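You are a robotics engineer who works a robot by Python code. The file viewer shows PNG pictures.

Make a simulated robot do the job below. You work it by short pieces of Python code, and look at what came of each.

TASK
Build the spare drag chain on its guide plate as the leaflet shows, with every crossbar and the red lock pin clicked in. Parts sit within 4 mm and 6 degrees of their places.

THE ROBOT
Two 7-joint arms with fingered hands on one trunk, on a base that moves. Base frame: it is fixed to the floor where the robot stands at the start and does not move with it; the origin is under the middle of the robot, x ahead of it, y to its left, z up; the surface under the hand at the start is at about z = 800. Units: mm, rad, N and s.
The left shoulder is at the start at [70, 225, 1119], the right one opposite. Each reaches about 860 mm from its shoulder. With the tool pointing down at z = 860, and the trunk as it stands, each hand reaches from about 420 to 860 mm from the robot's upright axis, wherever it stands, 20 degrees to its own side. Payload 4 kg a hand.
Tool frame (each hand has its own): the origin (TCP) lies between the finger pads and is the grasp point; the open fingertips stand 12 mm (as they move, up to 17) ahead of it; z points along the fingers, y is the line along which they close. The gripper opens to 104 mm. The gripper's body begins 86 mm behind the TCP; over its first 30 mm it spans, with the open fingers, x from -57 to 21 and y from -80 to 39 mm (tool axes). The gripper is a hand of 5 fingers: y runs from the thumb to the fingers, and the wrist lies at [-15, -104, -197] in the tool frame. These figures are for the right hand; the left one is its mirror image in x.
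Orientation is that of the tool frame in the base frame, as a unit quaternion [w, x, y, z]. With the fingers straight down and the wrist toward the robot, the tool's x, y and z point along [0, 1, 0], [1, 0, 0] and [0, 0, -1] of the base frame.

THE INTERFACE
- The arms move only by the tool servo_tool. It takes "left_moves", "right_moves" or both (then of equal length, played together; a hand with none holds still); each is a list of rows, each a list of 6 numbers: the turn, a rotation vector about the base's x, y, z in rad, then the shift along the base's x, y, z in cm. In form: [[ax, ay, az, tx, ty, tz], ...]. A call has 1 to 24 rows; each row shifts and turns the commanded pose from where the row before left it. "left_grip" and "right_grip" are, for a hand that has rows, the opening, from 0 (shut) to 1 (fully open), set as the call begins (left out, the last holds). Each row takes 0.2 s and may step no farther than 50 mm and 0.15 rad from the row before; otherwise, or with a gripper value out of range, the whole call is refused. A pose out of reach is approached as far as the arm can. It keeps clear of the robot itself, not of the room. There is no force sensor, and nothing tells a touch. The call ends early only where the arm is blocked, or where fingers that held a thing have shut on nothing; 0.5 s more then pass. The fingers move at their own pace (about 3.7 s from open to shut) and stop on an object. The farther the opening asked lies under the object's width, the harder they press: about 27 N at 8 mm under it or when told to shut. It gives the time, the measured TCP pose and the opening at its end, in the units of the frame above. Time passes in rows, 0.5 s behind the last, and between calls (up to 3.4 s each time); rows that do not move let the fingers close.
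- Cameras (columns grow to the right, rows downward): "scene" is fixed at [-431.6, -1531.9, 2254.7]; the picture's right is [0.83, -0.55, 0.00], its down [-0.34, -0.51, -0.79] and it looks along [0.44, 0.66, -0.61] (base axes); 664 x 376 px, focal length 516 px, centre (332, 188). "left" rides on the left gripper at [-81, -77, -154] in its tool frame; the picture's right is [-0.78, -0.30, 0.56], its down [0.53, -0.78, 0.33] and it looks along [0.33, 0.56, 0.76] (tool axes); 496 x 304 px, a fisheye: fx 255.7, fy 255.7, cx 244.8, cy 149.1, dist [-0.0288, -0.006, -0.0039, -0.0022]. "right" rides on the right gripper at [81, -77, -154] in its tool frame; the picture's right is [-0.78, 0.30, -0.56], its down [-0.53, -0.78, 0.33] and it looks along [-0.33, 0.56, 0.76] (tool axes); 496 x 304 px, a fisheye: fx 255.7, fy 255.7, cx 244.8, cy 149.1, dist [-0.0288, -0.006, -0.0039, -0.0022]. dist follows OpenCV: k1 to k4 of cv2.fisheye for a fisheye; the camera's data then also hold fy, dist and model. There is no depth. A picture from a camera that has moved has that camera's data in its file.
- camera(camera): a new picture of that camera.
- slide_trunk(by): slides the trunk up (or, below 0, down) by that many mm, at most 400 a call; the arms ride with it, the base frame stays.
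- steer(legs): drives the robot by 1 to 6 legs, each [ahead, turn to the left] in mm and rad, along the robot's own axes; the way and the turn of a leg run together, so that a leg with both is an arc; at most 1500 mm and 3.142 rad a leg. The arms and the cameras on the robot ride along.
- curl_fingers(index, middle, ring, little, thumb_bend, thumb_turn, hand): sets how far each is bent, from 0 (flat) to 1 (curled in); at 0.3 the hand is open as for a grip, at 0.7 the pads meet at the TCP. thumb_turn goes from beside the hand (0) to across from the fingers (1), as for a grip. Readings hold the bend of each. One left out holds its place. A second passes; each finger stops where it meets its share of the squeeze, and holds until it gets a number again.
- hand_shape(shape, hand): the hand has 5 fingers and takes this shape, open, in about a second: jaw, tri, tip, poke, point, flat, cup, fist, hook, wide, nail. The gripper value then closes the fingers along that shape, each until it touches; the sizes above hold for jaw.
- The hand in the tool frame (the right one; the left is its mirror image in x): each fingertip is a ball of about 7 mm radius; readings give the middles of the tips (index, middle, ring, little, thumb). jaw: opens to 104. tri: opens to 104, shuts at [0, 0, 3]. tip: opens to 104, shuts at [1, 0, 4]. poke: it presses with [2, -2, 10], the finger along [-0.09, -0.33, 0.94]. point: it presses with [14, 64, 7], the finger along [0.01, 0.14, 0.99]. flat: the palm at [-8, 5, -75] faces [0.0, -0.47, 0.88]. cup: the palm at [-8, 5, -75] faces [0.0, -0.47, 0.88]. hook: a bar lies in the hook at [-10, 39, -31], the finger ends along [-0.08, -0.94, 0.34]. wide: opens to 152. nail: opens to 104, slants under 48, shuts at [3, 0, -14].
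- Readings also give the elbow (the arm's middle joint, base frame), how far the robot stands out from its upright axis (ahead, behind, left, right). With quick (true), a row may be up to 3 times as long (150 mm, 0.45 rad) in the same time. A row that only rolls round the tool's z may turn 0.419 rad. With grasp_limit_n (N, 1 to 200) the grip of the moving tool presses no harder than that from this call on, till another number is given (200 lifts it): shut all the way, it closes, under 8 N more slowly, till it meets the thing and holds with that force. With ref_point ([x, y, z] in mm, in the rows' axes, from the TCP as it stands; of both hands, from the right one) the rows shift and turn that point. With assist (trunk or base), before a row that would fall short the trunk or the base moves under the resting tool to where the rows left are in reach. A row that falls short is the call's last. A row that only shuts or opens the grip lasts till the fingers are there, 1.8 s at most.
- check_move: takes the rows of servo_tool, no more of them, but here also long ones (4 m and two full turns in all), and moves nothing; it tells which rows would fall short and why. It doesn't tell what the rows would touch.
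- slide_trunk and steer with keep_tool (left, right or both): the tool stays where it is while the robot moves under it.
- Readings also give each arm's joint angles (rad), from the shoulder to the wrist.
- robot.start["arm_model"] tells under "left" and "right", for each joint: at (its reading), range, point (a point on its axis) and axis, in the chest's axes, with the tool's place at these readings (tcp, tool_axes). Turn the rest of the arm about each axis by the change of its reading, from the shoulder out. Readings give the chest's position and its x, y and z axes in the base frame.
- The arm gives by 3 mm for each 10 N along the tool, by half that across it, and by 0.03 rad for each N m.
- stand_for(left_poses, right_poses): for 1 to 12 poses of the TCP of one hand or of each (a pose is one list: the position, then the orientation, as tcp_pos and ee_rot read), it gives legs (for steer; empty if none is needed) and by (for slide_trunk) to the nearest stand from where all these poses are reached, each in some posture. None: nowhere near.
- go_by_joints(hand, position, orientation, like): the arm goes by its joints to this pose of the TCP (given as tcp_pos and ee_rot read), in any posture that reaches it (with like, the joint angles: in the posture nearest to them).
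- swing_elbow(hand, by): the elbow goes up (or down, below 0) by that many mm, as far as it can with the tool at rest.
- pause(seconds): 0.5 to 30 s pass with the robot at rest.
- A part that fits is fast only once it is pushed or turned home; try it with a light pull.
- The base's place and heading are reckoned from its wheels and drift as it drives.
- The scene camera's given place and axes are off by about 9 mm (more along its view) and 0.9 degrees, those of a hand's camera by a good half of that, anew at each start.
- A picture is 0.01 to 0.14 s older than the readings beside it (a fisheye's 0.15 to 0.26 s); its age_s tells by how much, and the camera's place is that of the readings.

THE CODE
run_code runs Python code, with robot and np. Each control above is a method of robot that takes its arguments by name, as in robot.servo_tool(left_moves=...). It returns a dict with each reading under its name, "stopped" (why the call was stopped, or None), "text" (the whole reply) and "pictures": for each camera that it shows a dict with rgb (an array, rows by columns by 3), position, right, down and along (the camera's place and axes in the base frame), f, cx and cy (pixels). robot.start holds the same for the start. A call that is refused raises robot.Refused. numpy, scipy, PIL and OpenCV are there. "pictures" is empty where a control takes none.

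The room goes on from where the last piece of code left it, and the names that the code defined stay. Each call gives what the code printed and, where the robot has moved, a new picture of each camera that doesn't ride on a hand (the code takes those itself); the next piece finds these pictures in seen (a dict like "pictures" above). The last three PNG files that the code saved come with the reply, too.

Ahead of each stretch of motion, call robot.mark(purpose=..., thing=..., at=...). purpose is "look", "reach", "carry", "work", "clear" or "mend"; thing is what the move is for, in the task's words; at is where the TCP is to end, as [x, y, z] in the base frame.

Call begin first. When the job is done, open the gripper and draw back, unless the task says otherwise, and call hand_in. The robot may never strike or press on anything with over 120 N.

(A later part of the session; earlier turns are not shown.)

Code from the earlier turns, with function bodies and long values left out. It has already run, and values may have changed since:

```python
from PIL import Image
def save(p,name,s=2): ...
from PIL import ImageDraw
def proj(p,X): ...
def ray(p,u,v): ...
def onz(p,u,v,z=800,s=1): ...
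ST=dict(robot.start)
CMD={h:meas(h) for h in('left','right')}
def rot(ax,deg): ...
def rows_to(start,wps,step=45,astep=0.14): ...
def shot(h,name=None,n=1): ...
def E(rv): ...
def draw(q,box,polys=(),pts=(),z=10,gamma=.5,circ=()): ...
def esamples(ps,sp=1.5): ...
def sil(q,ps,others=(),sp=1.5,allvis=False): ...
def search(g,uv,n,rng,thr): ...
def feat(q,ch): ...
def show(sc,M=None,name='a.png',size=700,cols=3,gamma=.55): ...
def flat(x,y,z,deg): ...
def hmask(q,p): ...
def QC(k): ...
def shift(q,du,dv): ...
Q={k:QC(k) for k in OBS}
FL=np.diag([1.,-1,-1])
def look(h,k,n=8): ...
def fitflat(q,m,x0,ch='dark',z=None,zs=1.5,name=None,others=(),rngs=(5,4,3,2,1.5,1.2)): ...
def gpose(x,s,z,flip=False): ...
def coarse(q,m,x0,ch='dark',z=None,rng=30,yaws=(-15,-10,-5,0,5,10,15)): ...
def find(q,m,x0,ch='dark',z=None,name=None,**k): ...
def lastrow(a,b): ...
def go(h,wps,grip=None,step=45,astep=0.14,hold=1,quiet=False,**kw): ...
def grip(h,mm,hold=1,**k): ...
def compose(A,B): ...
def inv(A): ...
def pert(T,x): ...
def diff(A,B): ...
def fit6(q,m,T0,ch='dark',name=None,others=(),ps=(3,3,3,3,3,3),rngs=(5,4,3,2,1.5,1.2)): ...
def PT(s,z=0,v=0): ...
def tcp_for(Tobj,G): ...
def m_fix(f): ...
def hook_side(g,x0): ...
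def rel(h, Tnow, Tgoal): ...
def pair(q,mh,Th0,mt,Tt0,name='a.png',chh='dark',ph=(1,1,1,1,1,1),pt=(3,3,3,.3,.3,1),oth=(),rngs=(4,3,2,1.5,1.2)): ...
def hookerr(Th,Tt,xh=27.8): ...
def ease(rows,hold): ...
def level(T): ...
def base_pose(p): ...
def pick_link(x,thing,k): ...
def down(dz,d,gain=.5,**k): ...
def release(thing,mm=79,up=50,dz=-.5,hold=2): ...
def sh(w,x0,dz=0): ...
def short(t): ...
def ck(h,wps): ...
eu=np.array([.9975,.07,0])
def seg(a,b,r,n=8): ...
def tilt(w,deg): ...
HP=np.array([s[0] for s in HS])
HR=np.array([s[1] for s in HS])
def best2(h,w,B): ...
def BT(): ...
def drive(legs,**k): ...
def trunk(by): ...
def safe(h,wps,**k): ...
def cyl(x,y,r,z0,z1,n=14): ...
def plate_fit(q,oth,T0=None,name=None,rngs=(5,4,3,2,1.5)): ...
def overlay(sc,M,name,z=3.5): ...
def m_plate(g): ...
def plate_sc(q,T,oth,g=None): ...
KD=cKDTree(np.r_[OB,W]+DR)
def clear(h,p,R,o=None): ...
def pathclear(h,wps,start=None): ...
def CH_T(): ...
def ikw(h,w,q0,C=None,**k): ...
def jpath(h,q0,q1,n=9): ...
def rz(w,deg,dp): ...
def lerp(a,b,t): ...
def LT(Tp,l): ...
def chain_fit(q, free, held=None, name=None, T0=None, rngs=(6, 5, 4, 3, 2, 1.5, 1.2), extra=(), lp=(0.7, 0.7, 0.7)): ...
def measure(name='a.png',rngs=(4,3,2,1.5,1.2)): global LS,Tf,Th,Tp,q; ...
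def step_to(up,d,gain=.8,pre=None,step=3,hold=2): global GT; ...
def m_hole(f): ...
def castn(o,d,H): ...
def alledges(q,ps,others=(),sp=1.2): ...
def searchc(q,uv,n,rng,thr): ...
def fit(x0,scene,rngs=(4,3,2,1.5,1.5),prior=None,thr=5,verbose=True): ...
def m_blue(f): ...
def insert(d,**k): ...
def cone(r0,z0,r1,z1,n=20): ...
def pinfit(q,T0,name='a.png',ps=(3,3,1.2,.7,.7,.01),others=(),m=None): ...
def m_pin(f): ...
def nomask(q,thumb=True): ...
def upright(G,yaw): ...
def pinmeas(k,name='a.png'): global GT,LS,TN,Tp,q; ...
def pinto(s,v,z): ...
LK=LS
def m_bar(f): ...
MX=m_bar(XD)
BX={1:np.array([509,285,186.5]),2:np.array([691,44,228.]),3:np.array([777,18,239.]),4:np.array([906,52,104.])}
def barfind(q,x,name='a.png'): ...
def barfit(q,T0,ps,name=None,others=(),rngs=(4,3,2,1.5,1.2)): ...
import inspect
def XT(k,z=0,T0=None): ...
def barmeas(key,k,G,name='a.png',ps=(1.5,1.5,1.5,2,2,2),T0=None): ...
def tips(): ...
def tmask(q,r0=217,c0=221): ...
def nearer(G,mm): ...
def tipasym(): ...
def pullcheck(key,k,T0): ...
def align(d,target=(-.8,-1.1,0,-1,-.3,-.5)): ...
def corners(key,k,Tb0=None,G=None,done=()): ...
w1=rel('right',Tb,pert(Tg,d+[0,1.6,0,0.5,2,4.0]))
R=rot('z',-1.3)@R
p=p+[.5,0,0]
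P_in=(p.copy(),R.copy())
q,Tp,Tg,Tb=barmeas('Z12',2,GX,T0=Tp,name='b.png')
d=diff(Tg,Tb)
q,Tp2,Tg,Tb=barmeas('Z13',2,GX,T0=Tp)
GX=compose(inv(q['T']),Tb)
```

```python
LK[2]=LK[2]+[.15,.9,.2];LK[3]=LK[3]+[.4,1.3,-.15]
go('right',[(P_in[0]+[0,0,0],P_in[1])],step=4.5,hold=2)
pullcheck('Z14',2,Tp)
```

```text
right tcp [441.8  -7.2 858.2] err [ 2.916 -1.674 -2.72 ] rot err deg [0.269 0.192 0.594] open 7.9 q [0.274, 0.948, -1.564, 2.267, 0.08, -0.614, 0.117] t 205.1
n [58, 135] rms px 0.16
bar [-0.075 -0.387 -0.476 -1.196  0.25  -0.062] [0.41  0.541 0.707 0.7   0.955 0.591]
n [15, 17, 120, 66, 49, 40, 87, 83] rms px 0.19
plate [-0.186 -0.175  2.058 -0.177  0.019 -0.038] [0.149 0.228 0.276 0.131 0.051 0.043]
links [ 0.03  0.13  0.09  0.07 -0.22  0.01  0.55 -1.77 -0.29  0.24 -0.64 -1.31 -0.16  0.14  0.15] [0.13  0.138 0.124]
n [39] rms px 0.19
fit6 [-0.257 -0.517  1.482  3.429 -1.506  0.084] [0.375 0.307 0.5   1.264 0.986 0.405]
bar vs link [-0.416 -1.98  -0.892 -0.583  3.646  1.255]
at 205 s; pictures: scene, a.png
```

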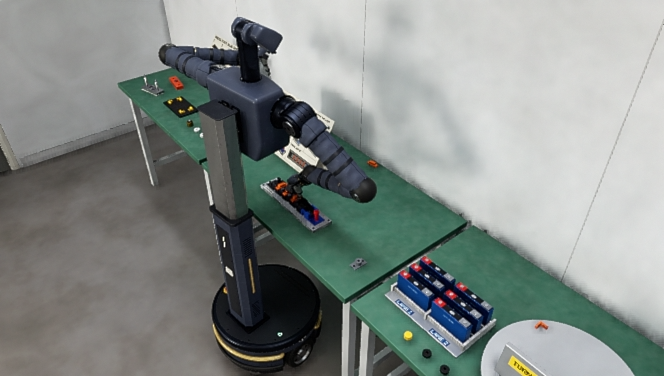

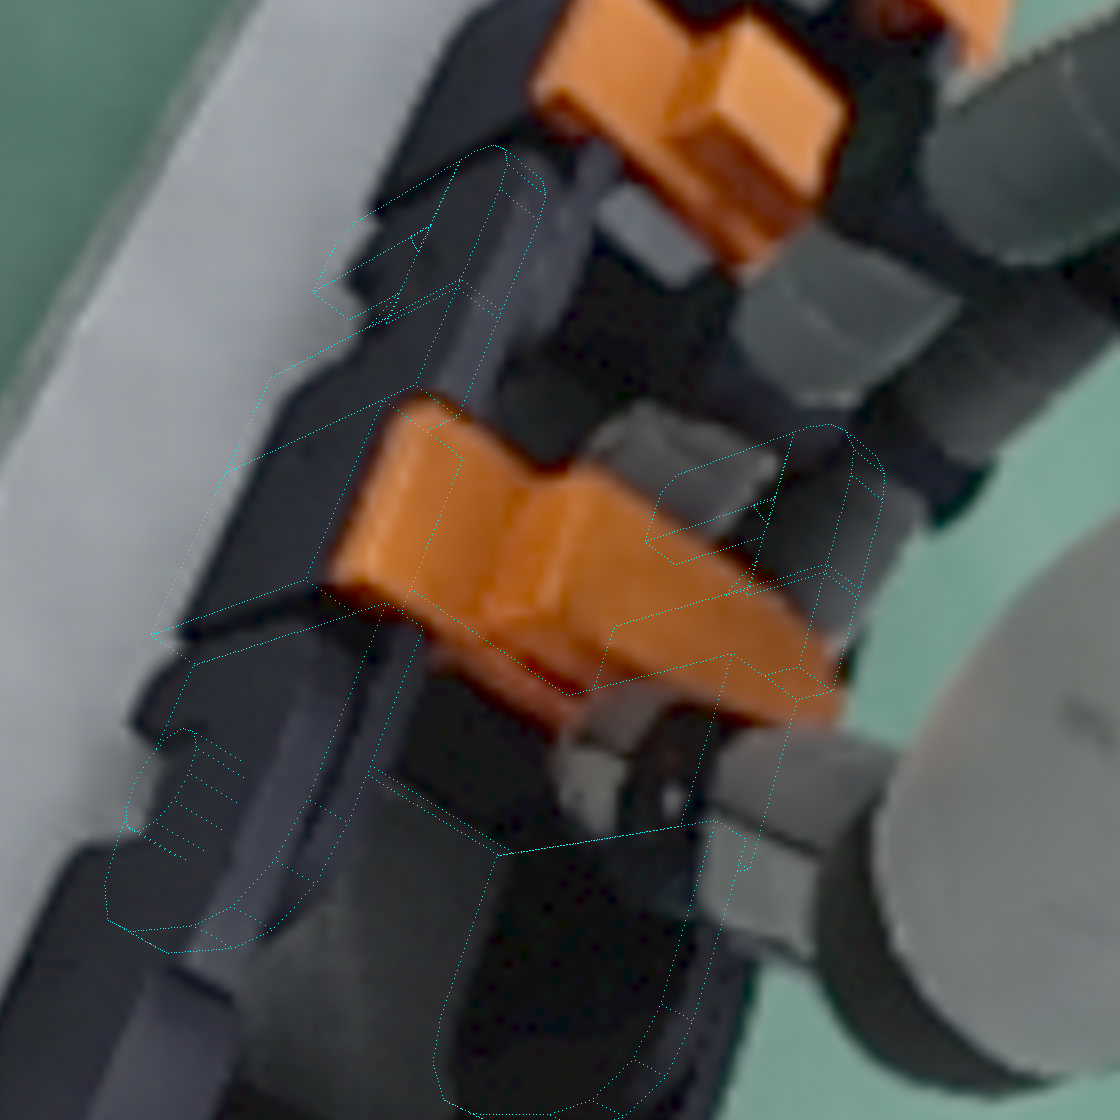

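```python
p,R=CMD['right']
go('right',[(p+[0,0,-3.5],R)],step=2,hold=1)
release('third crossbar',mm=32,up=42,dz=0,hold=2)
DONE=[0,1,2]
q=look('right','Z15')
ex=[(MX,compose(inv(PT(0)),XT(j))) for j in DONE]
Tp,ls,_=chain_fit(q,[0,1,2,3],extra=ex,name='a.png')
print(eu,KD.data.min(0),KD.data.max(0))
w=gpose(BX[4],0,44);print(clear('right',*w),clear('right',*gpose(BX[4],0,17)))
print(HP.shape,HP.min(0),HP.max(0))
X=w[0]+HP@w[1].T;c=959-X@eu-HR;i=np.argsort(c)[:5];print(HP[i],HR[i],c[i])
c=KD.query(X)[0]-HR;i=np.argsort(c)[:3];print(HP[i],HR[i],c[i],KD.data[KD.query(X[i])[1]])
```

```text
right tcp [440.4  -5.4 857.2] err [ 1.516  0.126 -0.22 ] rot err deg [0.391 0.201 0.487] open 8.2 q [0.272, 0.942, -1.564, 2.257, 0.079, -0.607, 0.117] t 205.8
right tcp [440.4  -6.9 898.5] err [ 1.516 -1.374 -0.92 ] rot err deg [0.269 0.192 0.594] open 32.1 q [0.302, 0.984, -1.553, 2.396, 0.12, -0.707, 0.112] t 208.7
n [40, 18, 104, 84, 51, 83, 117, 111] rms px 0.18
plate [-0.205  0.019  1.081 -0.223 -0.027 -0.029] [0.161 0.219 0.313 0.121 0.06  0.043]
links [ 0.35  0.14  0.32  0.43 -0.28 -0.07  0.01 -1.06 -0.    0.1  -0.56 -0.21 -0.09  0.12  0.16] [0.139 0.136 0.123]
[0.998 0.07  0.   ] [556.8  122.   799.97] [ 767.54   552.013 1066.   ]
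[ 64. -17.] [ 77. -17.]
(46, 3) [ -36. -104. -197.] [84. 55.  3.]
[[ -9.  55. -25.]
 [ -9.  55. -25.]
 [  9.  55. -25.]
 [ -9.  50. -40.]
 [  9.  55. -25.]] [13 10 13 13 10] [-17.1   -14.1   -13.979 -12.176 -10.979]
[[  84.     -82.    -161.   ]
 [  81.     -85.    -165.   ]
 [  54.     -81.667 -163.333]] [20 12 12] [63.504 68.721 87.193] [[ 734.963  132.372 1046.002]
 [ 734.963  132.372 1046.002]
 [ 739.914  132.717 1054.486]]
at 209 s; pictures: scene, a.png
```

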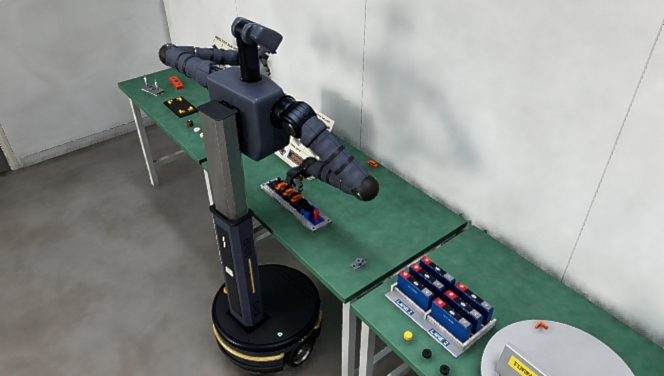

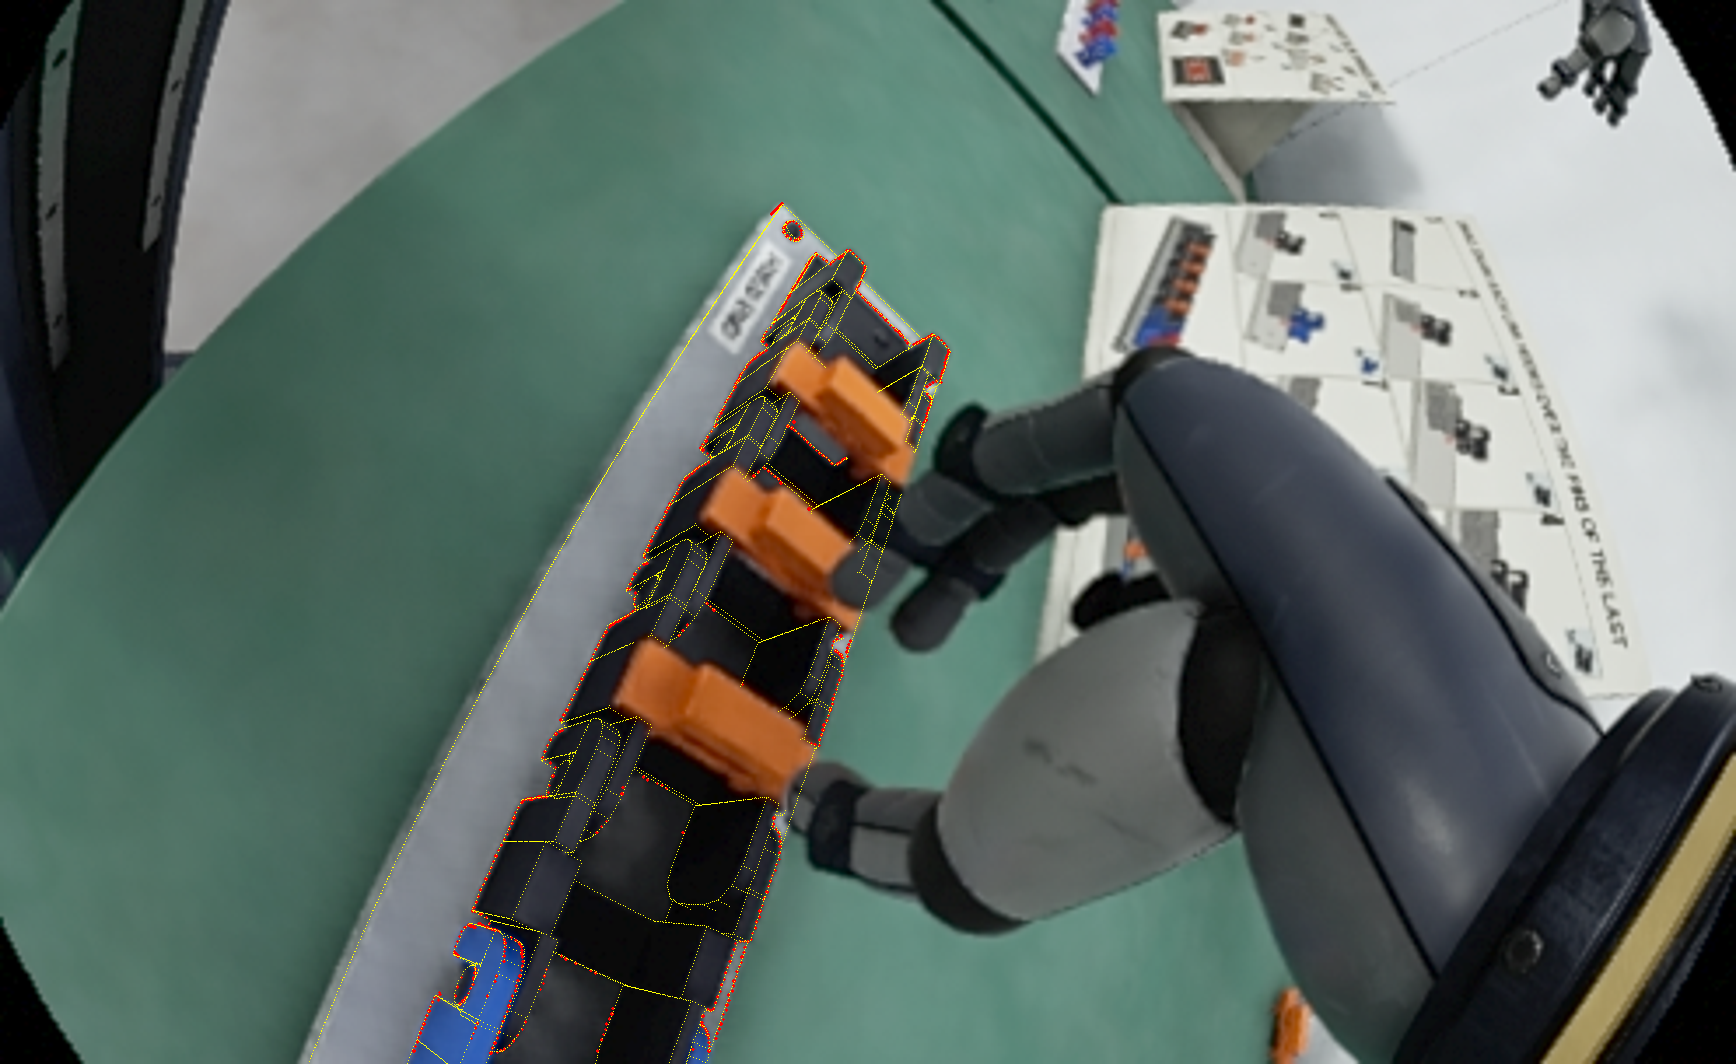

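```python
for k in range(4):LK[k]=LK[k]+.9*(ls[k]-LK[k])
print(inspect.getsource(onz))
qq=Q['Z1'];I=inv(qq['T'])
for uv in [(715,490),(742,440),(760,412),(803,380),(820,350),(838,346),(958,325),(990,295)]:
    A=onz(qq,np.array(uv)/3.,700);B=onz(qq,np.array(uv)/3.,900);A=I[0]+I[1]@np.ravel(A);B=I[0]+I[1]@np.ravel(B)
    print(uv,[(A+(B-A)*(x0-A[0])/(B[0]-A[0])).round(0) for x0 in(9,16)])
```

```text
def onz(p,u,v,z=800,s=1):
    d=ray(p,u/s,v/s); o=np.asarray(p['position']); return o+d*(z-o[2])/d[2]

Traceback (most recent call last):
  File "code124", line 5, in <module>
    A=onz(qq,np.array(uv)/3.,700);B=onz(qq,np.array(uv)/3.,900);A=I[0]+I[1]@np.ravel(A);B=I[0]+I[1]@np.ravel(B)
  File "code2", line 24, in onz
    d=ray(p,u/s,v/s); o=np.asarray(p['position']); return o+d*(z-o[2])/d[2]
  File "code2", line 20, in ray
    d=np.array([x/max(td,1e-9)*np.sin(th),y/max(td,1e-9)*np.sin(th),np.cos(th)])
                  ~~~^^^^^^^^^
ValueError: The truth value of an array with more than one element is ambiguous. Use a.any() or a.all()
at 209 s; pictures: none, as the robot has not moved
```

```python
for uv in [(715,490),(742,440),(760,412),(803,380),(820,350),(838,346),(958,325),(990,295)]:
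    A=onz(qq,*uv,700,3);B=onz(qq,*uv,900,3);A=I[0]+I[1]@A;B=I[0]+I[1]@B
    print(uv,[(A+(B-A)*(x0-A[0])/(B[0]-A[0])).round(0) for x0 in(9,16)])
def lean(w,deg,piv=(0,0,4)):
    R=w[1]@rot('x',-deg);return w[0]+w[1]@piv-R@piv,R
wg=lean(gpose(BX[4],0,17.5),12);print(wg)
wh=(wg[0]+[-40,-12,40],wg[1])
m=lerp(CMD['right'],wh,.6);m=(m[0]+[0,-75,22],m[1])
print(m[0],ck('right',[m,wh,wg]),pathclear('right',[m,wh]),clear('right',*wg))
q0=np.array(ST['right_joints']) if 'right_joints' in ST else None
print([k for k in ST if 'right' in k])
```

```text
(715, 490) [array([ 9., 30., 17.]), array([16., 20.,  1.])]
(742, 440) [array([ 9., 46., 12.]), array([16., 34., -3.])]
(760, 412) [array([ 9., 54.,  8.]), array([16., 41., -7.])]
(803, 380) [array([  9.,  56., -10.]), array([ 16.,  44., -24.])]
(820, 350) [array([  9.,  66., -14.]), array([ 16.,  52., -27.])]
(838, 346) [array([  9.,  62., -22.]), array([ 16.,  49., -35.])]
(958, 325) [array([  9.,  42., -67.]), array([ 16.,  31., -75.])]
(990, 295) [array([  9.,  46., -75.]), array([ 16.,  34., -82.])]
(array([905.193,  51.799, 818.913]), array([[-0.242,  0.949,  0.202],
       [ 0.97 ,  0.237,  0.05 ],
       [ 0.   ,  0.208, -0.978]]))
[694.67  -53.331 897.116] every row is in reach [24. 31.] [ 62. -10.]
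['right_tcp_pos', 'right_ee_rot', 'right_opening', 'right_shape', 'right_bend', 'right_fingertips', 'right_joint angles', 'right_elbow', "right joints allow a turn about the tool's z of"]
at 209 s; pictures: scene
```

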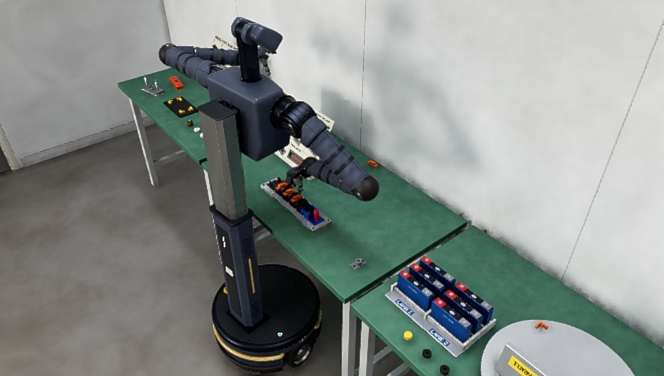

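```python
wg=lean(gpose(BX[4],0,18.3),10)
wh=(wg[0]+[-30,-22,36],wg[1])
m1=(np.array([640,-55,905.]),lerp(CMD['right'],wh,.52)[1]);m2=(np.array([795,-25,882.]),lerp(CMD['right'],wh,.88)[1])
def armclear(wps,start=None):
    p,R=start or CMD['right'];q0=np.array(ST['right_joint angles']);out=[]
    for r_ in rows_to((p,R),[w_[:2] for w_ in wps],35,.12)[0]:
        p=p+np.array(r_[3:])*10;R=E(r_[:3])@R;o=ikw('right',(p,R),q0);q0=o[0];out.append(clear('right',p,R,o))
    print(np.array(out).T,q0.round(2),o[3].round(0),o[4].round(0))
print(ck('right',[m1,m2,wh,wg]));armclear([m1,m2,wh,wg]);print(ST['right_elbow'])
```

```text
every row is in reach
[[159. 141. 128. 122. 117. 116. 122. 122. 129. 138. 137. 108.  76.  51.  39.  48.  63.]
 [440. 410. 380. 351. 322. 293. 265. 234. 204. 171. 138. 105.  77.  48.  20.   4. -11.]
 [320. 316. 311. 306. 301. 295. 288. 267. 246. 225. 203. 182. 154. 128. 105.  98.  95.]] [ 0.69  0.31 -1.16  1.1   0.03 -0.74  1.13] [ 590. -222. 1101.] [776.   4. 996.]
[478.3, -426.9, 1149.0]
at 209 s; pictures: scene
```

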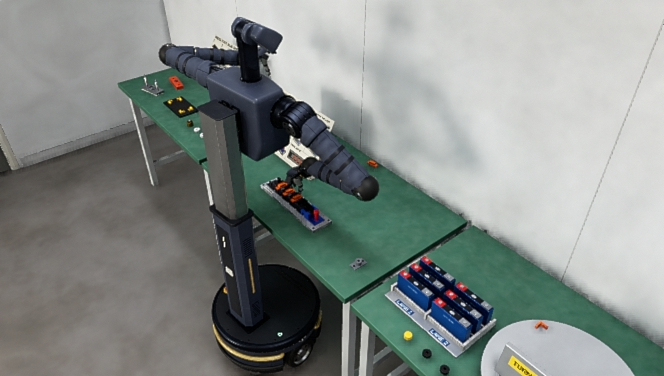

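```python
robot.mark(purpose='reach',thing='fourth crossbar',at=wg[0].tolist())
m1=(np.array([640,-40,903.]),m1[1]);m2=(np.array([795,-15,880.]),m2[1])
print(pathclear('right',[m1,m2,wh]))
safe('right',[m1,m2,wh],grip=28/104,hold=3)
q=look('right','W1');save(q,'b.png',3)
print(ST['right_fingertips'])
```

```text
[39. 20.]
right tcp [878.3  27.9 855. ] err [ 2.974 -1.932 -0.739] rot err deg [ 0.469 -0.168  0.478] open 24.8 q [0.536, 0.4, -0.942, 1.391, 0.019, -0.869, 0.953] t 212.4
[[8.9, 20.3, 4.0], [-8.9, 20.2, 3.9], [-24.9, -7.6, -54.9], [-36.3, -7.8, -62.1], [0.0, -22.3, 3.1]]
at 212 s; pictures: scene, b.png
```

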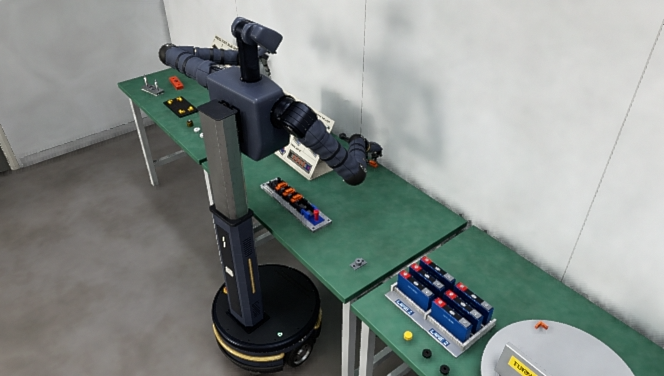

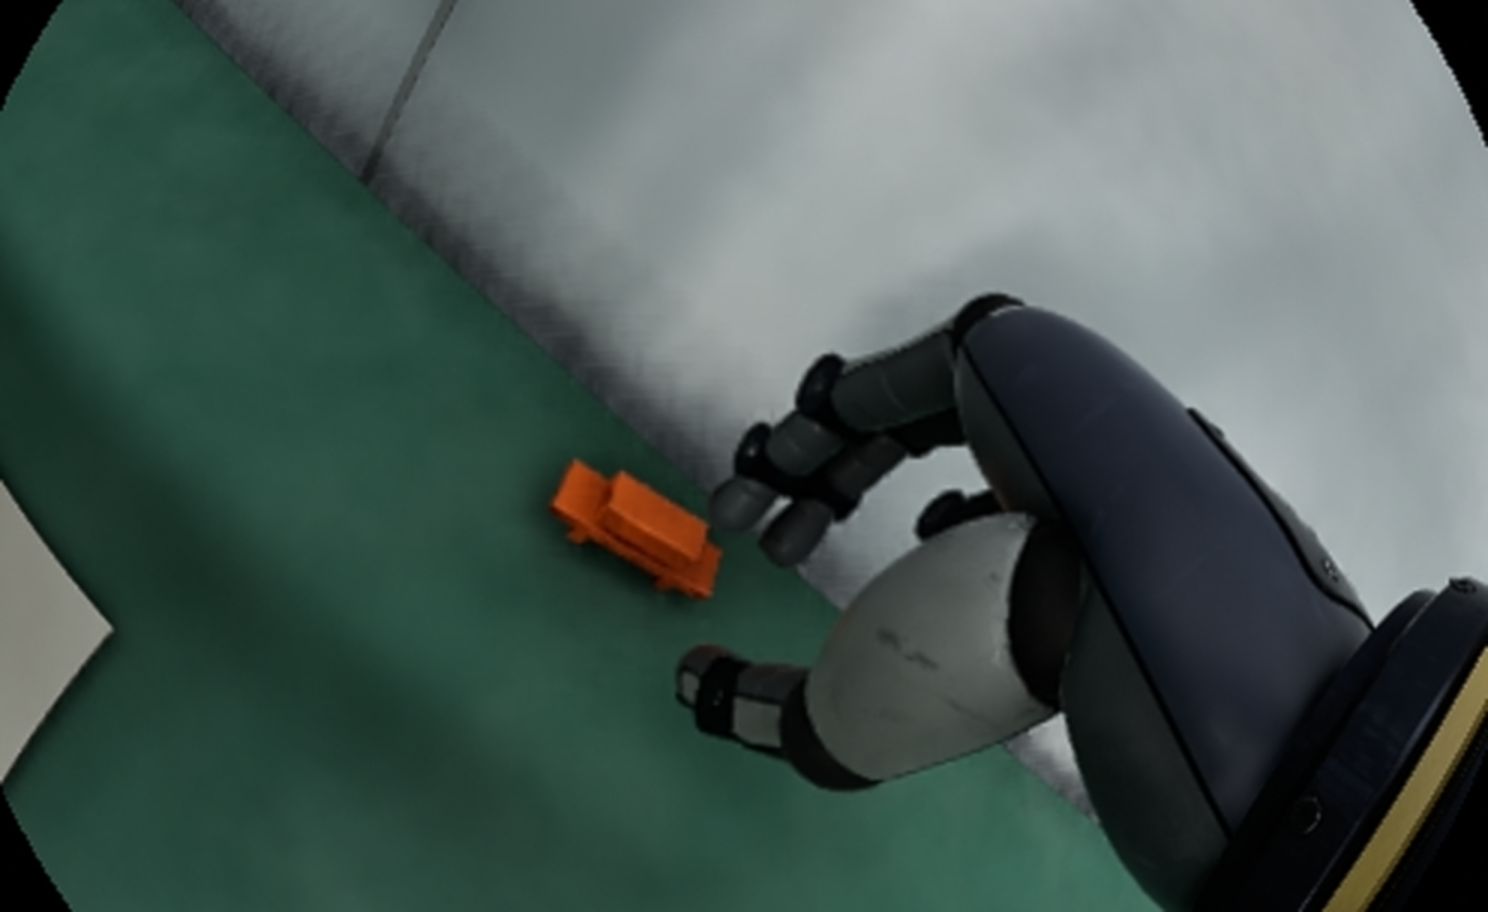

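```python
qm=tmask(q,213,221)
y=barfind(qm,BX[4]);print(y)
Tb=barfit(qm,flat(y[0],y[1],y[3],y[2]),(2,2,2,.5,.5,2));print(Tb[0],Tb[0]@eu)
for uv in[(172,0),(362,180),(560,365),(700,492),(820,590),(1098,822)]:
    P=onz(q,*uv,Tb[0][2],3);print(P.round(0),P@eu)
print(q['T'][0],CMD['right'][0])
# wall seam: vertical line, triangulate with the scene camera
s=seen['scene'];print([ (ray(q,u/3,v/3)).round(3) for u,v in[(366,178),(448,0)]],q['position'])
```

```text
n [113] rms px 0.19
flat [906.559  48.999 105.197 799.826] [0.384 0.097 0.283 0.456]
n [232] rms px 0.18
flat [906.099  49.196 105.422 800.407] [0.5   0.161 0.237 0.604]
[906.099  49.196 105.422 800.407]
n [108, 229] rms px 0.17
bar [-0.338 -0.411 -0.597  0.045  0.27  -0.317] [0.2   0.332 0.426 0.313 0.317 0.294]
[906.585  48.979 799.81 ] 907.7470032084387
[924. 342. 800.] 945.7220406166193
[935. 202. 800.] 946.738808115548
[941. 104. 800.] 945.4956997995895
[944.  39. 800.] 944.490299948346
[950. -19. 800.] 946.7256312484526
[ 966. -231.  800.] 947.1878631864632
[875.921  29.446 855.591] [875.326  29.832 855.739]
[array([ 0.616,  0.423, -0.665]), array([ 0.729,  0.504, -0.463])] [763.003  82.783 987.661]
at 212 s; pictures: a.png
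```

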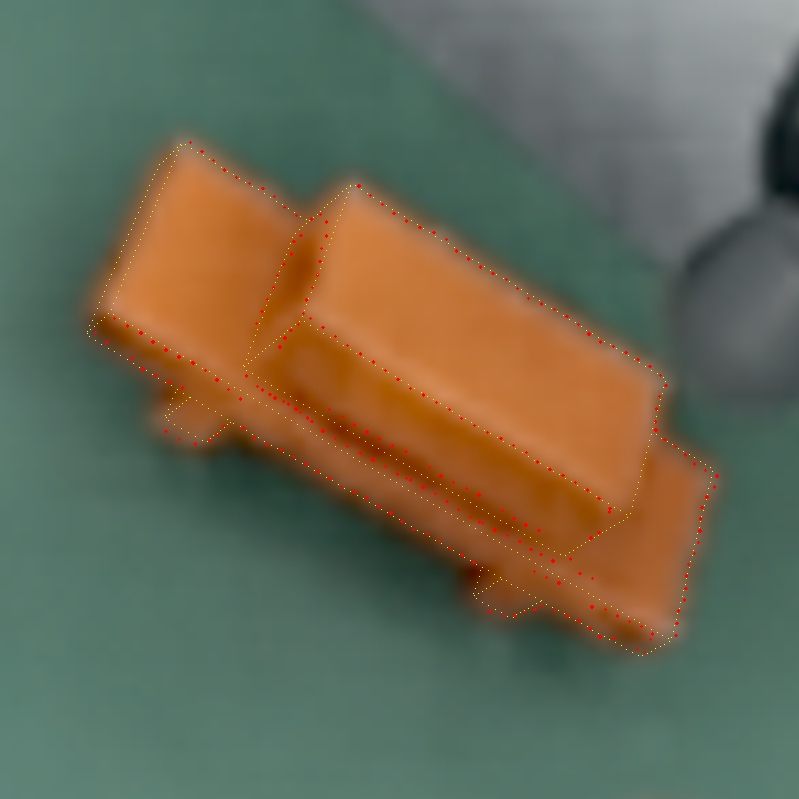

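```python
o=np.array(q['position']);dr=ray(q,366/3,178/3)
def seam(u,z):
    t=(u-o@eu)/(dr@eu);P=o+dr*t;P[2]=z;return P
shot('left','LW')
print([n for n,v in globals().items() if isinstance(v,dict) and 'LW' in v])
cands=[]
for k_,qq in Q.items():
    if 'position' not in qq:continue
    P=np.array([seam(960,z) for z in(820,900,1000,1100,1200)]);dv=P-qq['position'];cs=dv@np.array(qq['along'])/np.linalg.norm(dv,axis=1)
    uv=proj(qq,P);ok=(cs>.4)&(uv[:,0]>5)&(uv[:,0]<490)&(uv[:,1]>5)&(uv[:,1]<300)
    if ok.any():cands.append(k_);print(k_,np.round(qq['position']),'bearing',np.degrees(np.arctan2(dv[0,1],dv[0,0])).round(),ok.sum(),end=' | ')
```

```text
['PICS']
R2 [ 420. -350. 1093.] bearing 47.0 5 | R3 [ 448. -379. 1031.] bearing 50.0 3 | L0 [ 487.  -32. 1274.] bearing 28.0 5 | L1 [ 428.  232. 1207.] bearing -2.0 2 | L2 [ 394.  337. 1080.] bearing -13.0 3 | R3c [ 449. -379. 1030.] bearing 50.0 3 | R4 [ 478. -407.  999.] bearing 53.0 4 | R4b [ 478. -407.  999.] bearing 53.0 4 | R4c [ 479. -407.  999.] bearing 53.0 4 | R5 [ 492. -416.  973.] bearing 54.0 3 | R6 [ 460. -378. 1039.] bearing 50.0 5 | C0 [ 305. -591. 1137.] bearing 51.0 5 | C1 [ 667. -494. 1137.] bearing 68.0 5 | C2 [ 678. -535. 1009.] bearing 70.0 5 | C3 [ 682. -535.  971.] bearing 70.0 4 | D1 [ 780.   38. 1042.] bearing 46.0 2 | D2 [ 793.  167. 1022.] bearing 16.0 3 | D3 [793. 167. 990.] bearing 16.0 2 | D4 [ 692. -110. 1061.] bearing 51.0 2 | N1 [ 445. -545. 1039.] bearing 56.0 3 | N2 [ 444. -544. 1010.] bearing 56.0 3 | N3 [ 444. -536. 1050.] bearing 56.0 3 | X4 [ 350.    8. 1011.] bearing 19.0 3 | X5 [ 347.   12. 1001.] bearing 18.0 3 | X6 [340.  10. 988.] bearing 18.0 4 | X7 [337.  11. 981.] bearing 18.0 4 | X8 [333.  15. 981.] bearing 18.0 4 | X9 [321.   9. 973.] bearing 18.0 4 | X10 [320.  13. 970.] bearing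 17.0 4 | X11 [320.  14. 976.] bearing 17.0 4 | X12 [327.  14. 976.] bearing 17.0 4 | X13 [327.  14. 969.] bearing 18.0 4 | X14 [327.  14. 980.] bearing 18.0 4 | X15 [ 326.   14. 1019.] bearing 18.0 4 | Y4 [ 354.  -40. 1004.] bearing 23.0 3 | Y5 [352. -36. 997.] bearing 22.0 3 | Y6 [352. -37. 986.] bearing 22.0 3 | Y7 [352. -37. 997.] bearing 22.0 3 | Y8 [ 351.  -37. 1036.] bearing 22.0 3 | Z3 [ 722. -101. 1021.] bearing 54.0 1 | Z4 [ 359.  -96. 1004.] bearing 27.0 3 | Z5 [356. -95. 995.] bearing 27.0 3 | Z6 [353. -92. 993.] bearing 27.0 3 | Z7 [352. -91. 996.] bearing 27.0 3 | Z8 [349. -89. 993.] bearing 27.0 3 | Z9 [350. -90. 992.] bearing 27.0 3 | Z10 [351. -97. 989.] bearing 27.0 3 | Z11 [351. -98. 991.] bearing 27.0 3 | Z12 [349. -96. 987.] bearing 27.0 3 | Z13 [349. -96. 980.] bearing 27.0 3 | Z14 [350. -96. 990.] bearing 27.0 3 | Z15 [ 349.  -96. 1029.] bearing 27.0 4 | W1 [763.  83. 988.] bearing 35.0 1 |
at 212 s; pictures: none, as the robot has not moved
```

```python
W=Image.new('RGB',(1488,1368))
for i,k_ in enumerate(('D1','D2','D3','C2','L2','D4')):
    qq=Q[k_];im=draw(qq,(0,0,496,304),z=1.5,gamma=.9);dd=ImageDraw.Draw(im)
    for u,c in((946,(255,0,0)),(966,(0,255,0)),(986,(0,0,255))):
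        P=np.array([seam(u,z) for z in range(800,1300,12)]);dd.point([tuple(x) for x in proj(qq,P)*1.5],fill=c);dd.point([tuple(x) for x in proj(qq,P)*1.5+1],fill=c)
    P=np.array([seam(946,800)+t*np.array([-eu[1],eu[0],0]) for t in range(-700,500,15)]);dd.point([tuple(x) for x in proj(qq,P)*1.5],fill=(255,255,0))
    W.paste(im,(744*(i%2),456*(i//2)))
W.save('a.png')
```

```text
at 212 s; pictures: a.png
```

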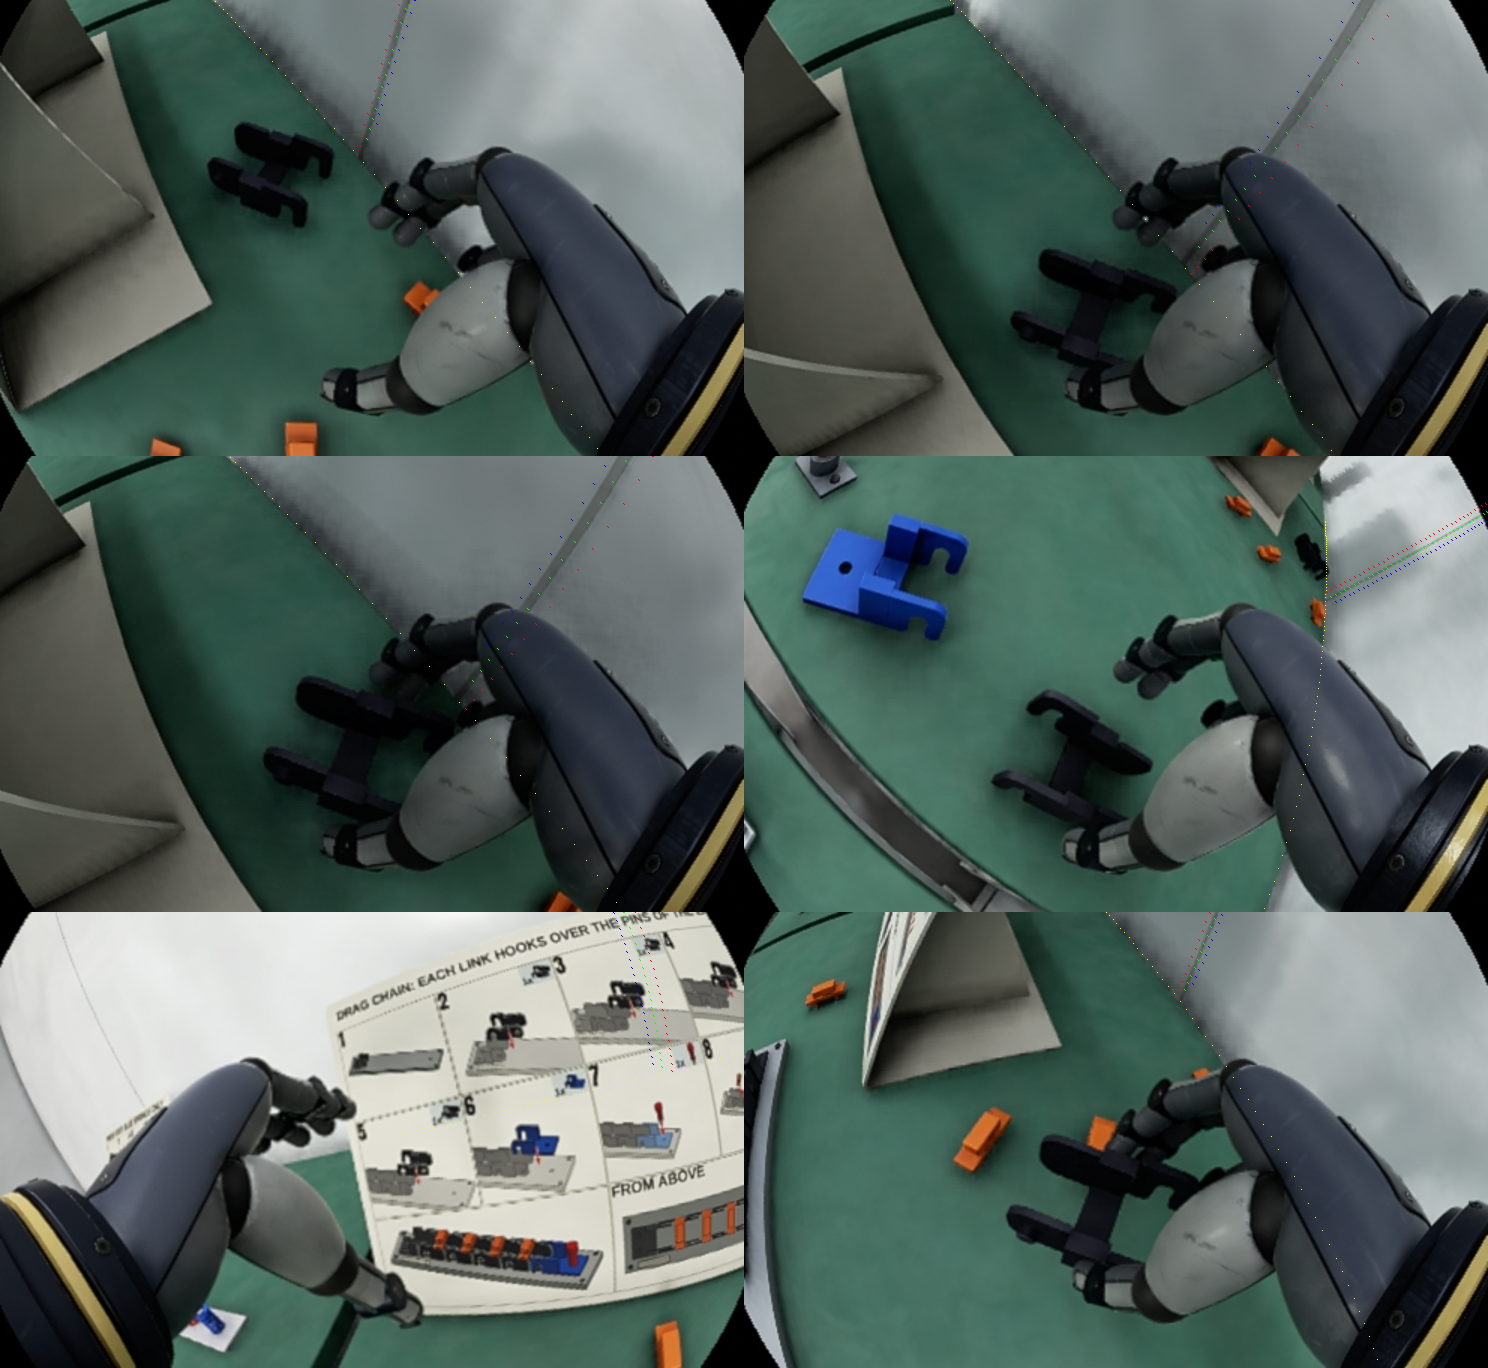

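```python
x4=np.array([906.0,49.3,105.2]);x4[:2]+=(CMD['right'][0]-q['T'][0])[:2]*.7
wg=lean(gpose(x4,0,17.8),7)
print(wg[0])
safe('right',[(wg[0]+[-2,-1,19],wg[1]),wg],step=19,hold=2)
q=look('right','W2');Tb=barfit(tmask(q,213,221),Tb,(2,2,2,.5,.5,2),name='a.png');save(q,'b.png',3)
GX=compose(inv(q['T']),Tb);tips();print(diff(Tb,(q['T'][0],q['T'][1]@FL)))
```

```text
[905.113  49.443 819.27 ]
right tcp [907.8  48.5 818.4] err [ 2.687 -0.943 -0.87 ] rot err deg [ 0.267 -0.086  0.615] open 24.8 q [0.63, 0.267, -0.965, 1.073, 0.098, -0.73, 0.864] t 213.9
n [80, 181] rms px 0.16
bar [ 0.504  0.593  1.761  0.352  0.138 -0.188] [0.258 0.346 0.464 0.326 0.332 0.276]
tips in bar [array([  9. , -20.2,  16.3]), array([ -8.8, -20.2,  16.2]), array([-0.3, 22.1, 11.6])]
[-0.129  0.36  17.525 -7.443 -0.506  0.439]
at 214 s; pictures: scene, a.png, b.png
```

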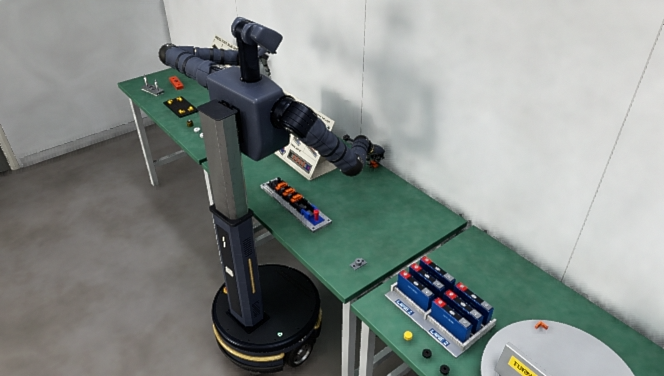

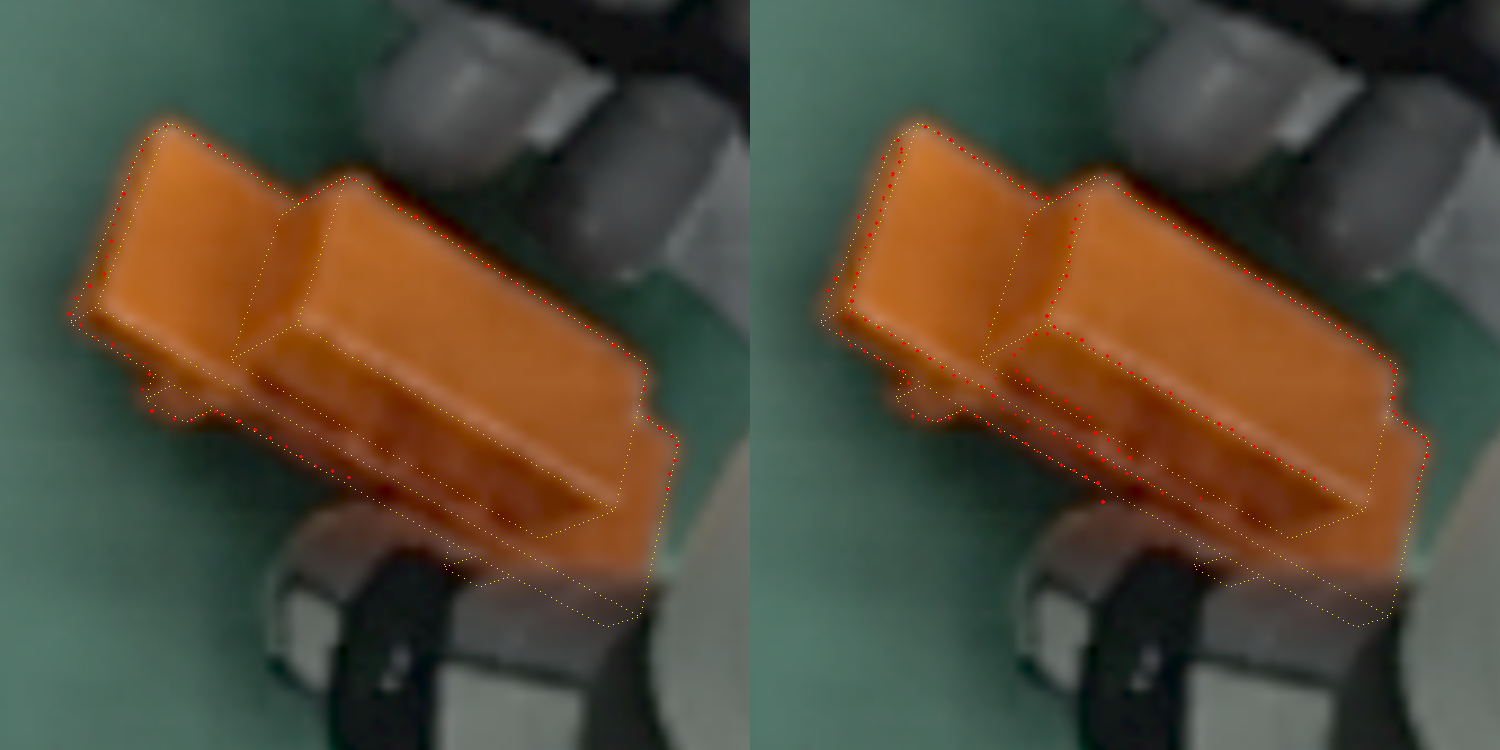

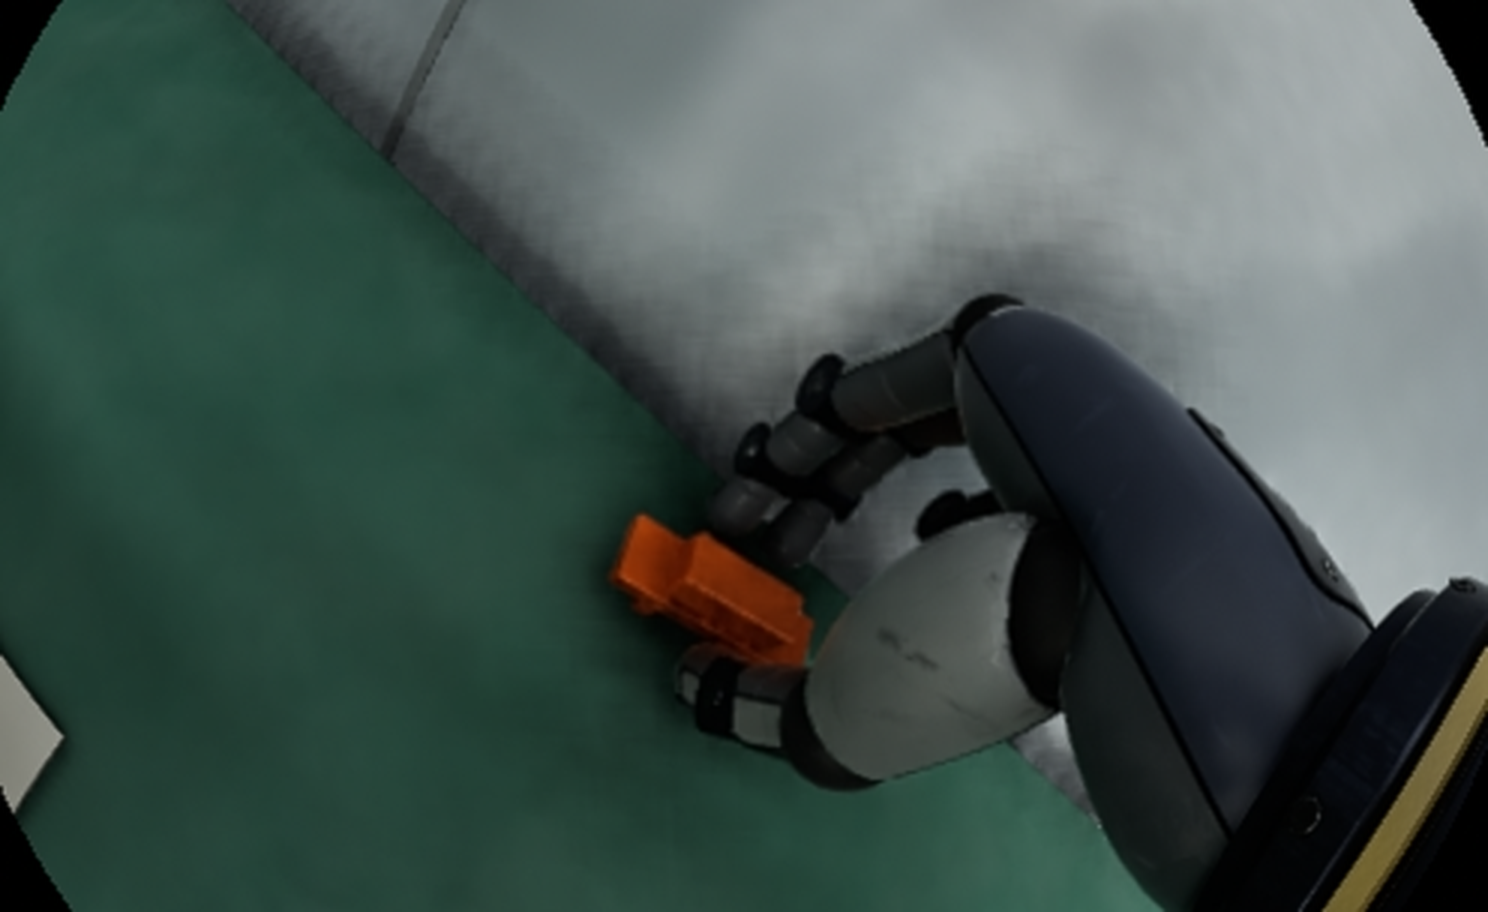

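```python
grip('right',3,hold=1)
robot.mark(purpose='carry',thing='fourth crossbar',at=tcp_for(XT(3),GX)[0].tolist())
p,R=CMD['right']
wps=[(p+[-1,0,10],R,10),(p+[-22,-22,32],rot('z',2)@R),(np.array([825,-20,872.]),rot('z',10)@R)]
print(pathclear('right',wps))
safe('right',wps,step=38,hold=2)
q=look('right','W3');Tb=barfit(tmask(q,205,229),compose(q['T'],GX),(2,2,2,4,4,4),name='a.png')
GX=compose(inv(q['T']),Tb);tips();a=tipasym();print(a)
GX=nearer(GX,np.clip((a-1.1)/.4,0,3))
w=tcp_for(pert(XT(3,14),[-.7,-1.2,0,1,2,0]),GX)
m=lerp(CMD['right'],w,.55);m=(m[0]+[0,-10,18],m[1]);m2=(w[0]+[16,0,10],w[1])
print(pathclear('right',[m,m2,w]),m[0],m2[0],w[0]);print(ck('right',[m,m2,w,(w[0]+[0,0,-24],w[1]),(w[0]+[0,0,30],w[1])]))
```

```text
grip None 10.8 [[10.5, 11.5, 4.1], [-8.4, 12.3, 3.8], [-24.5, -7.6, -59.3], [-36.1, -8.7, -63.7], [-0.1, -10.0, 2.2]] 215.2
[ 51. -12.]
right tcp [827.  -20.6 871.4] err [ 2.  -0.6 -0.6] rot err deg [ 0.157 -0.035  0.517] open 9.5 q [0.494, 0.658, -0.988, 1.655, 0.253, -0.817, 0.787] t 217.4
n [74, 149] rms px 0.16
bar [ 0.133 -3.638 -2.312  0.321 -1.519  0.935] [0.306 0.409 0.525 0.431 0.652 0.459]
tips in bar [array([ 8.2, -9.6, 17.5]), array([-10.5,  -7.8,  17.7]), array([ 0.2, 13.7, 16.3])]
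2.510761874939859
[112.  93.] [614.873 -53.417 888.681] [458.951 -62.577 879.602] [442.951 -62.577 869.602]
every row is in reach
at 217 s; pictures: scene, a.png
```

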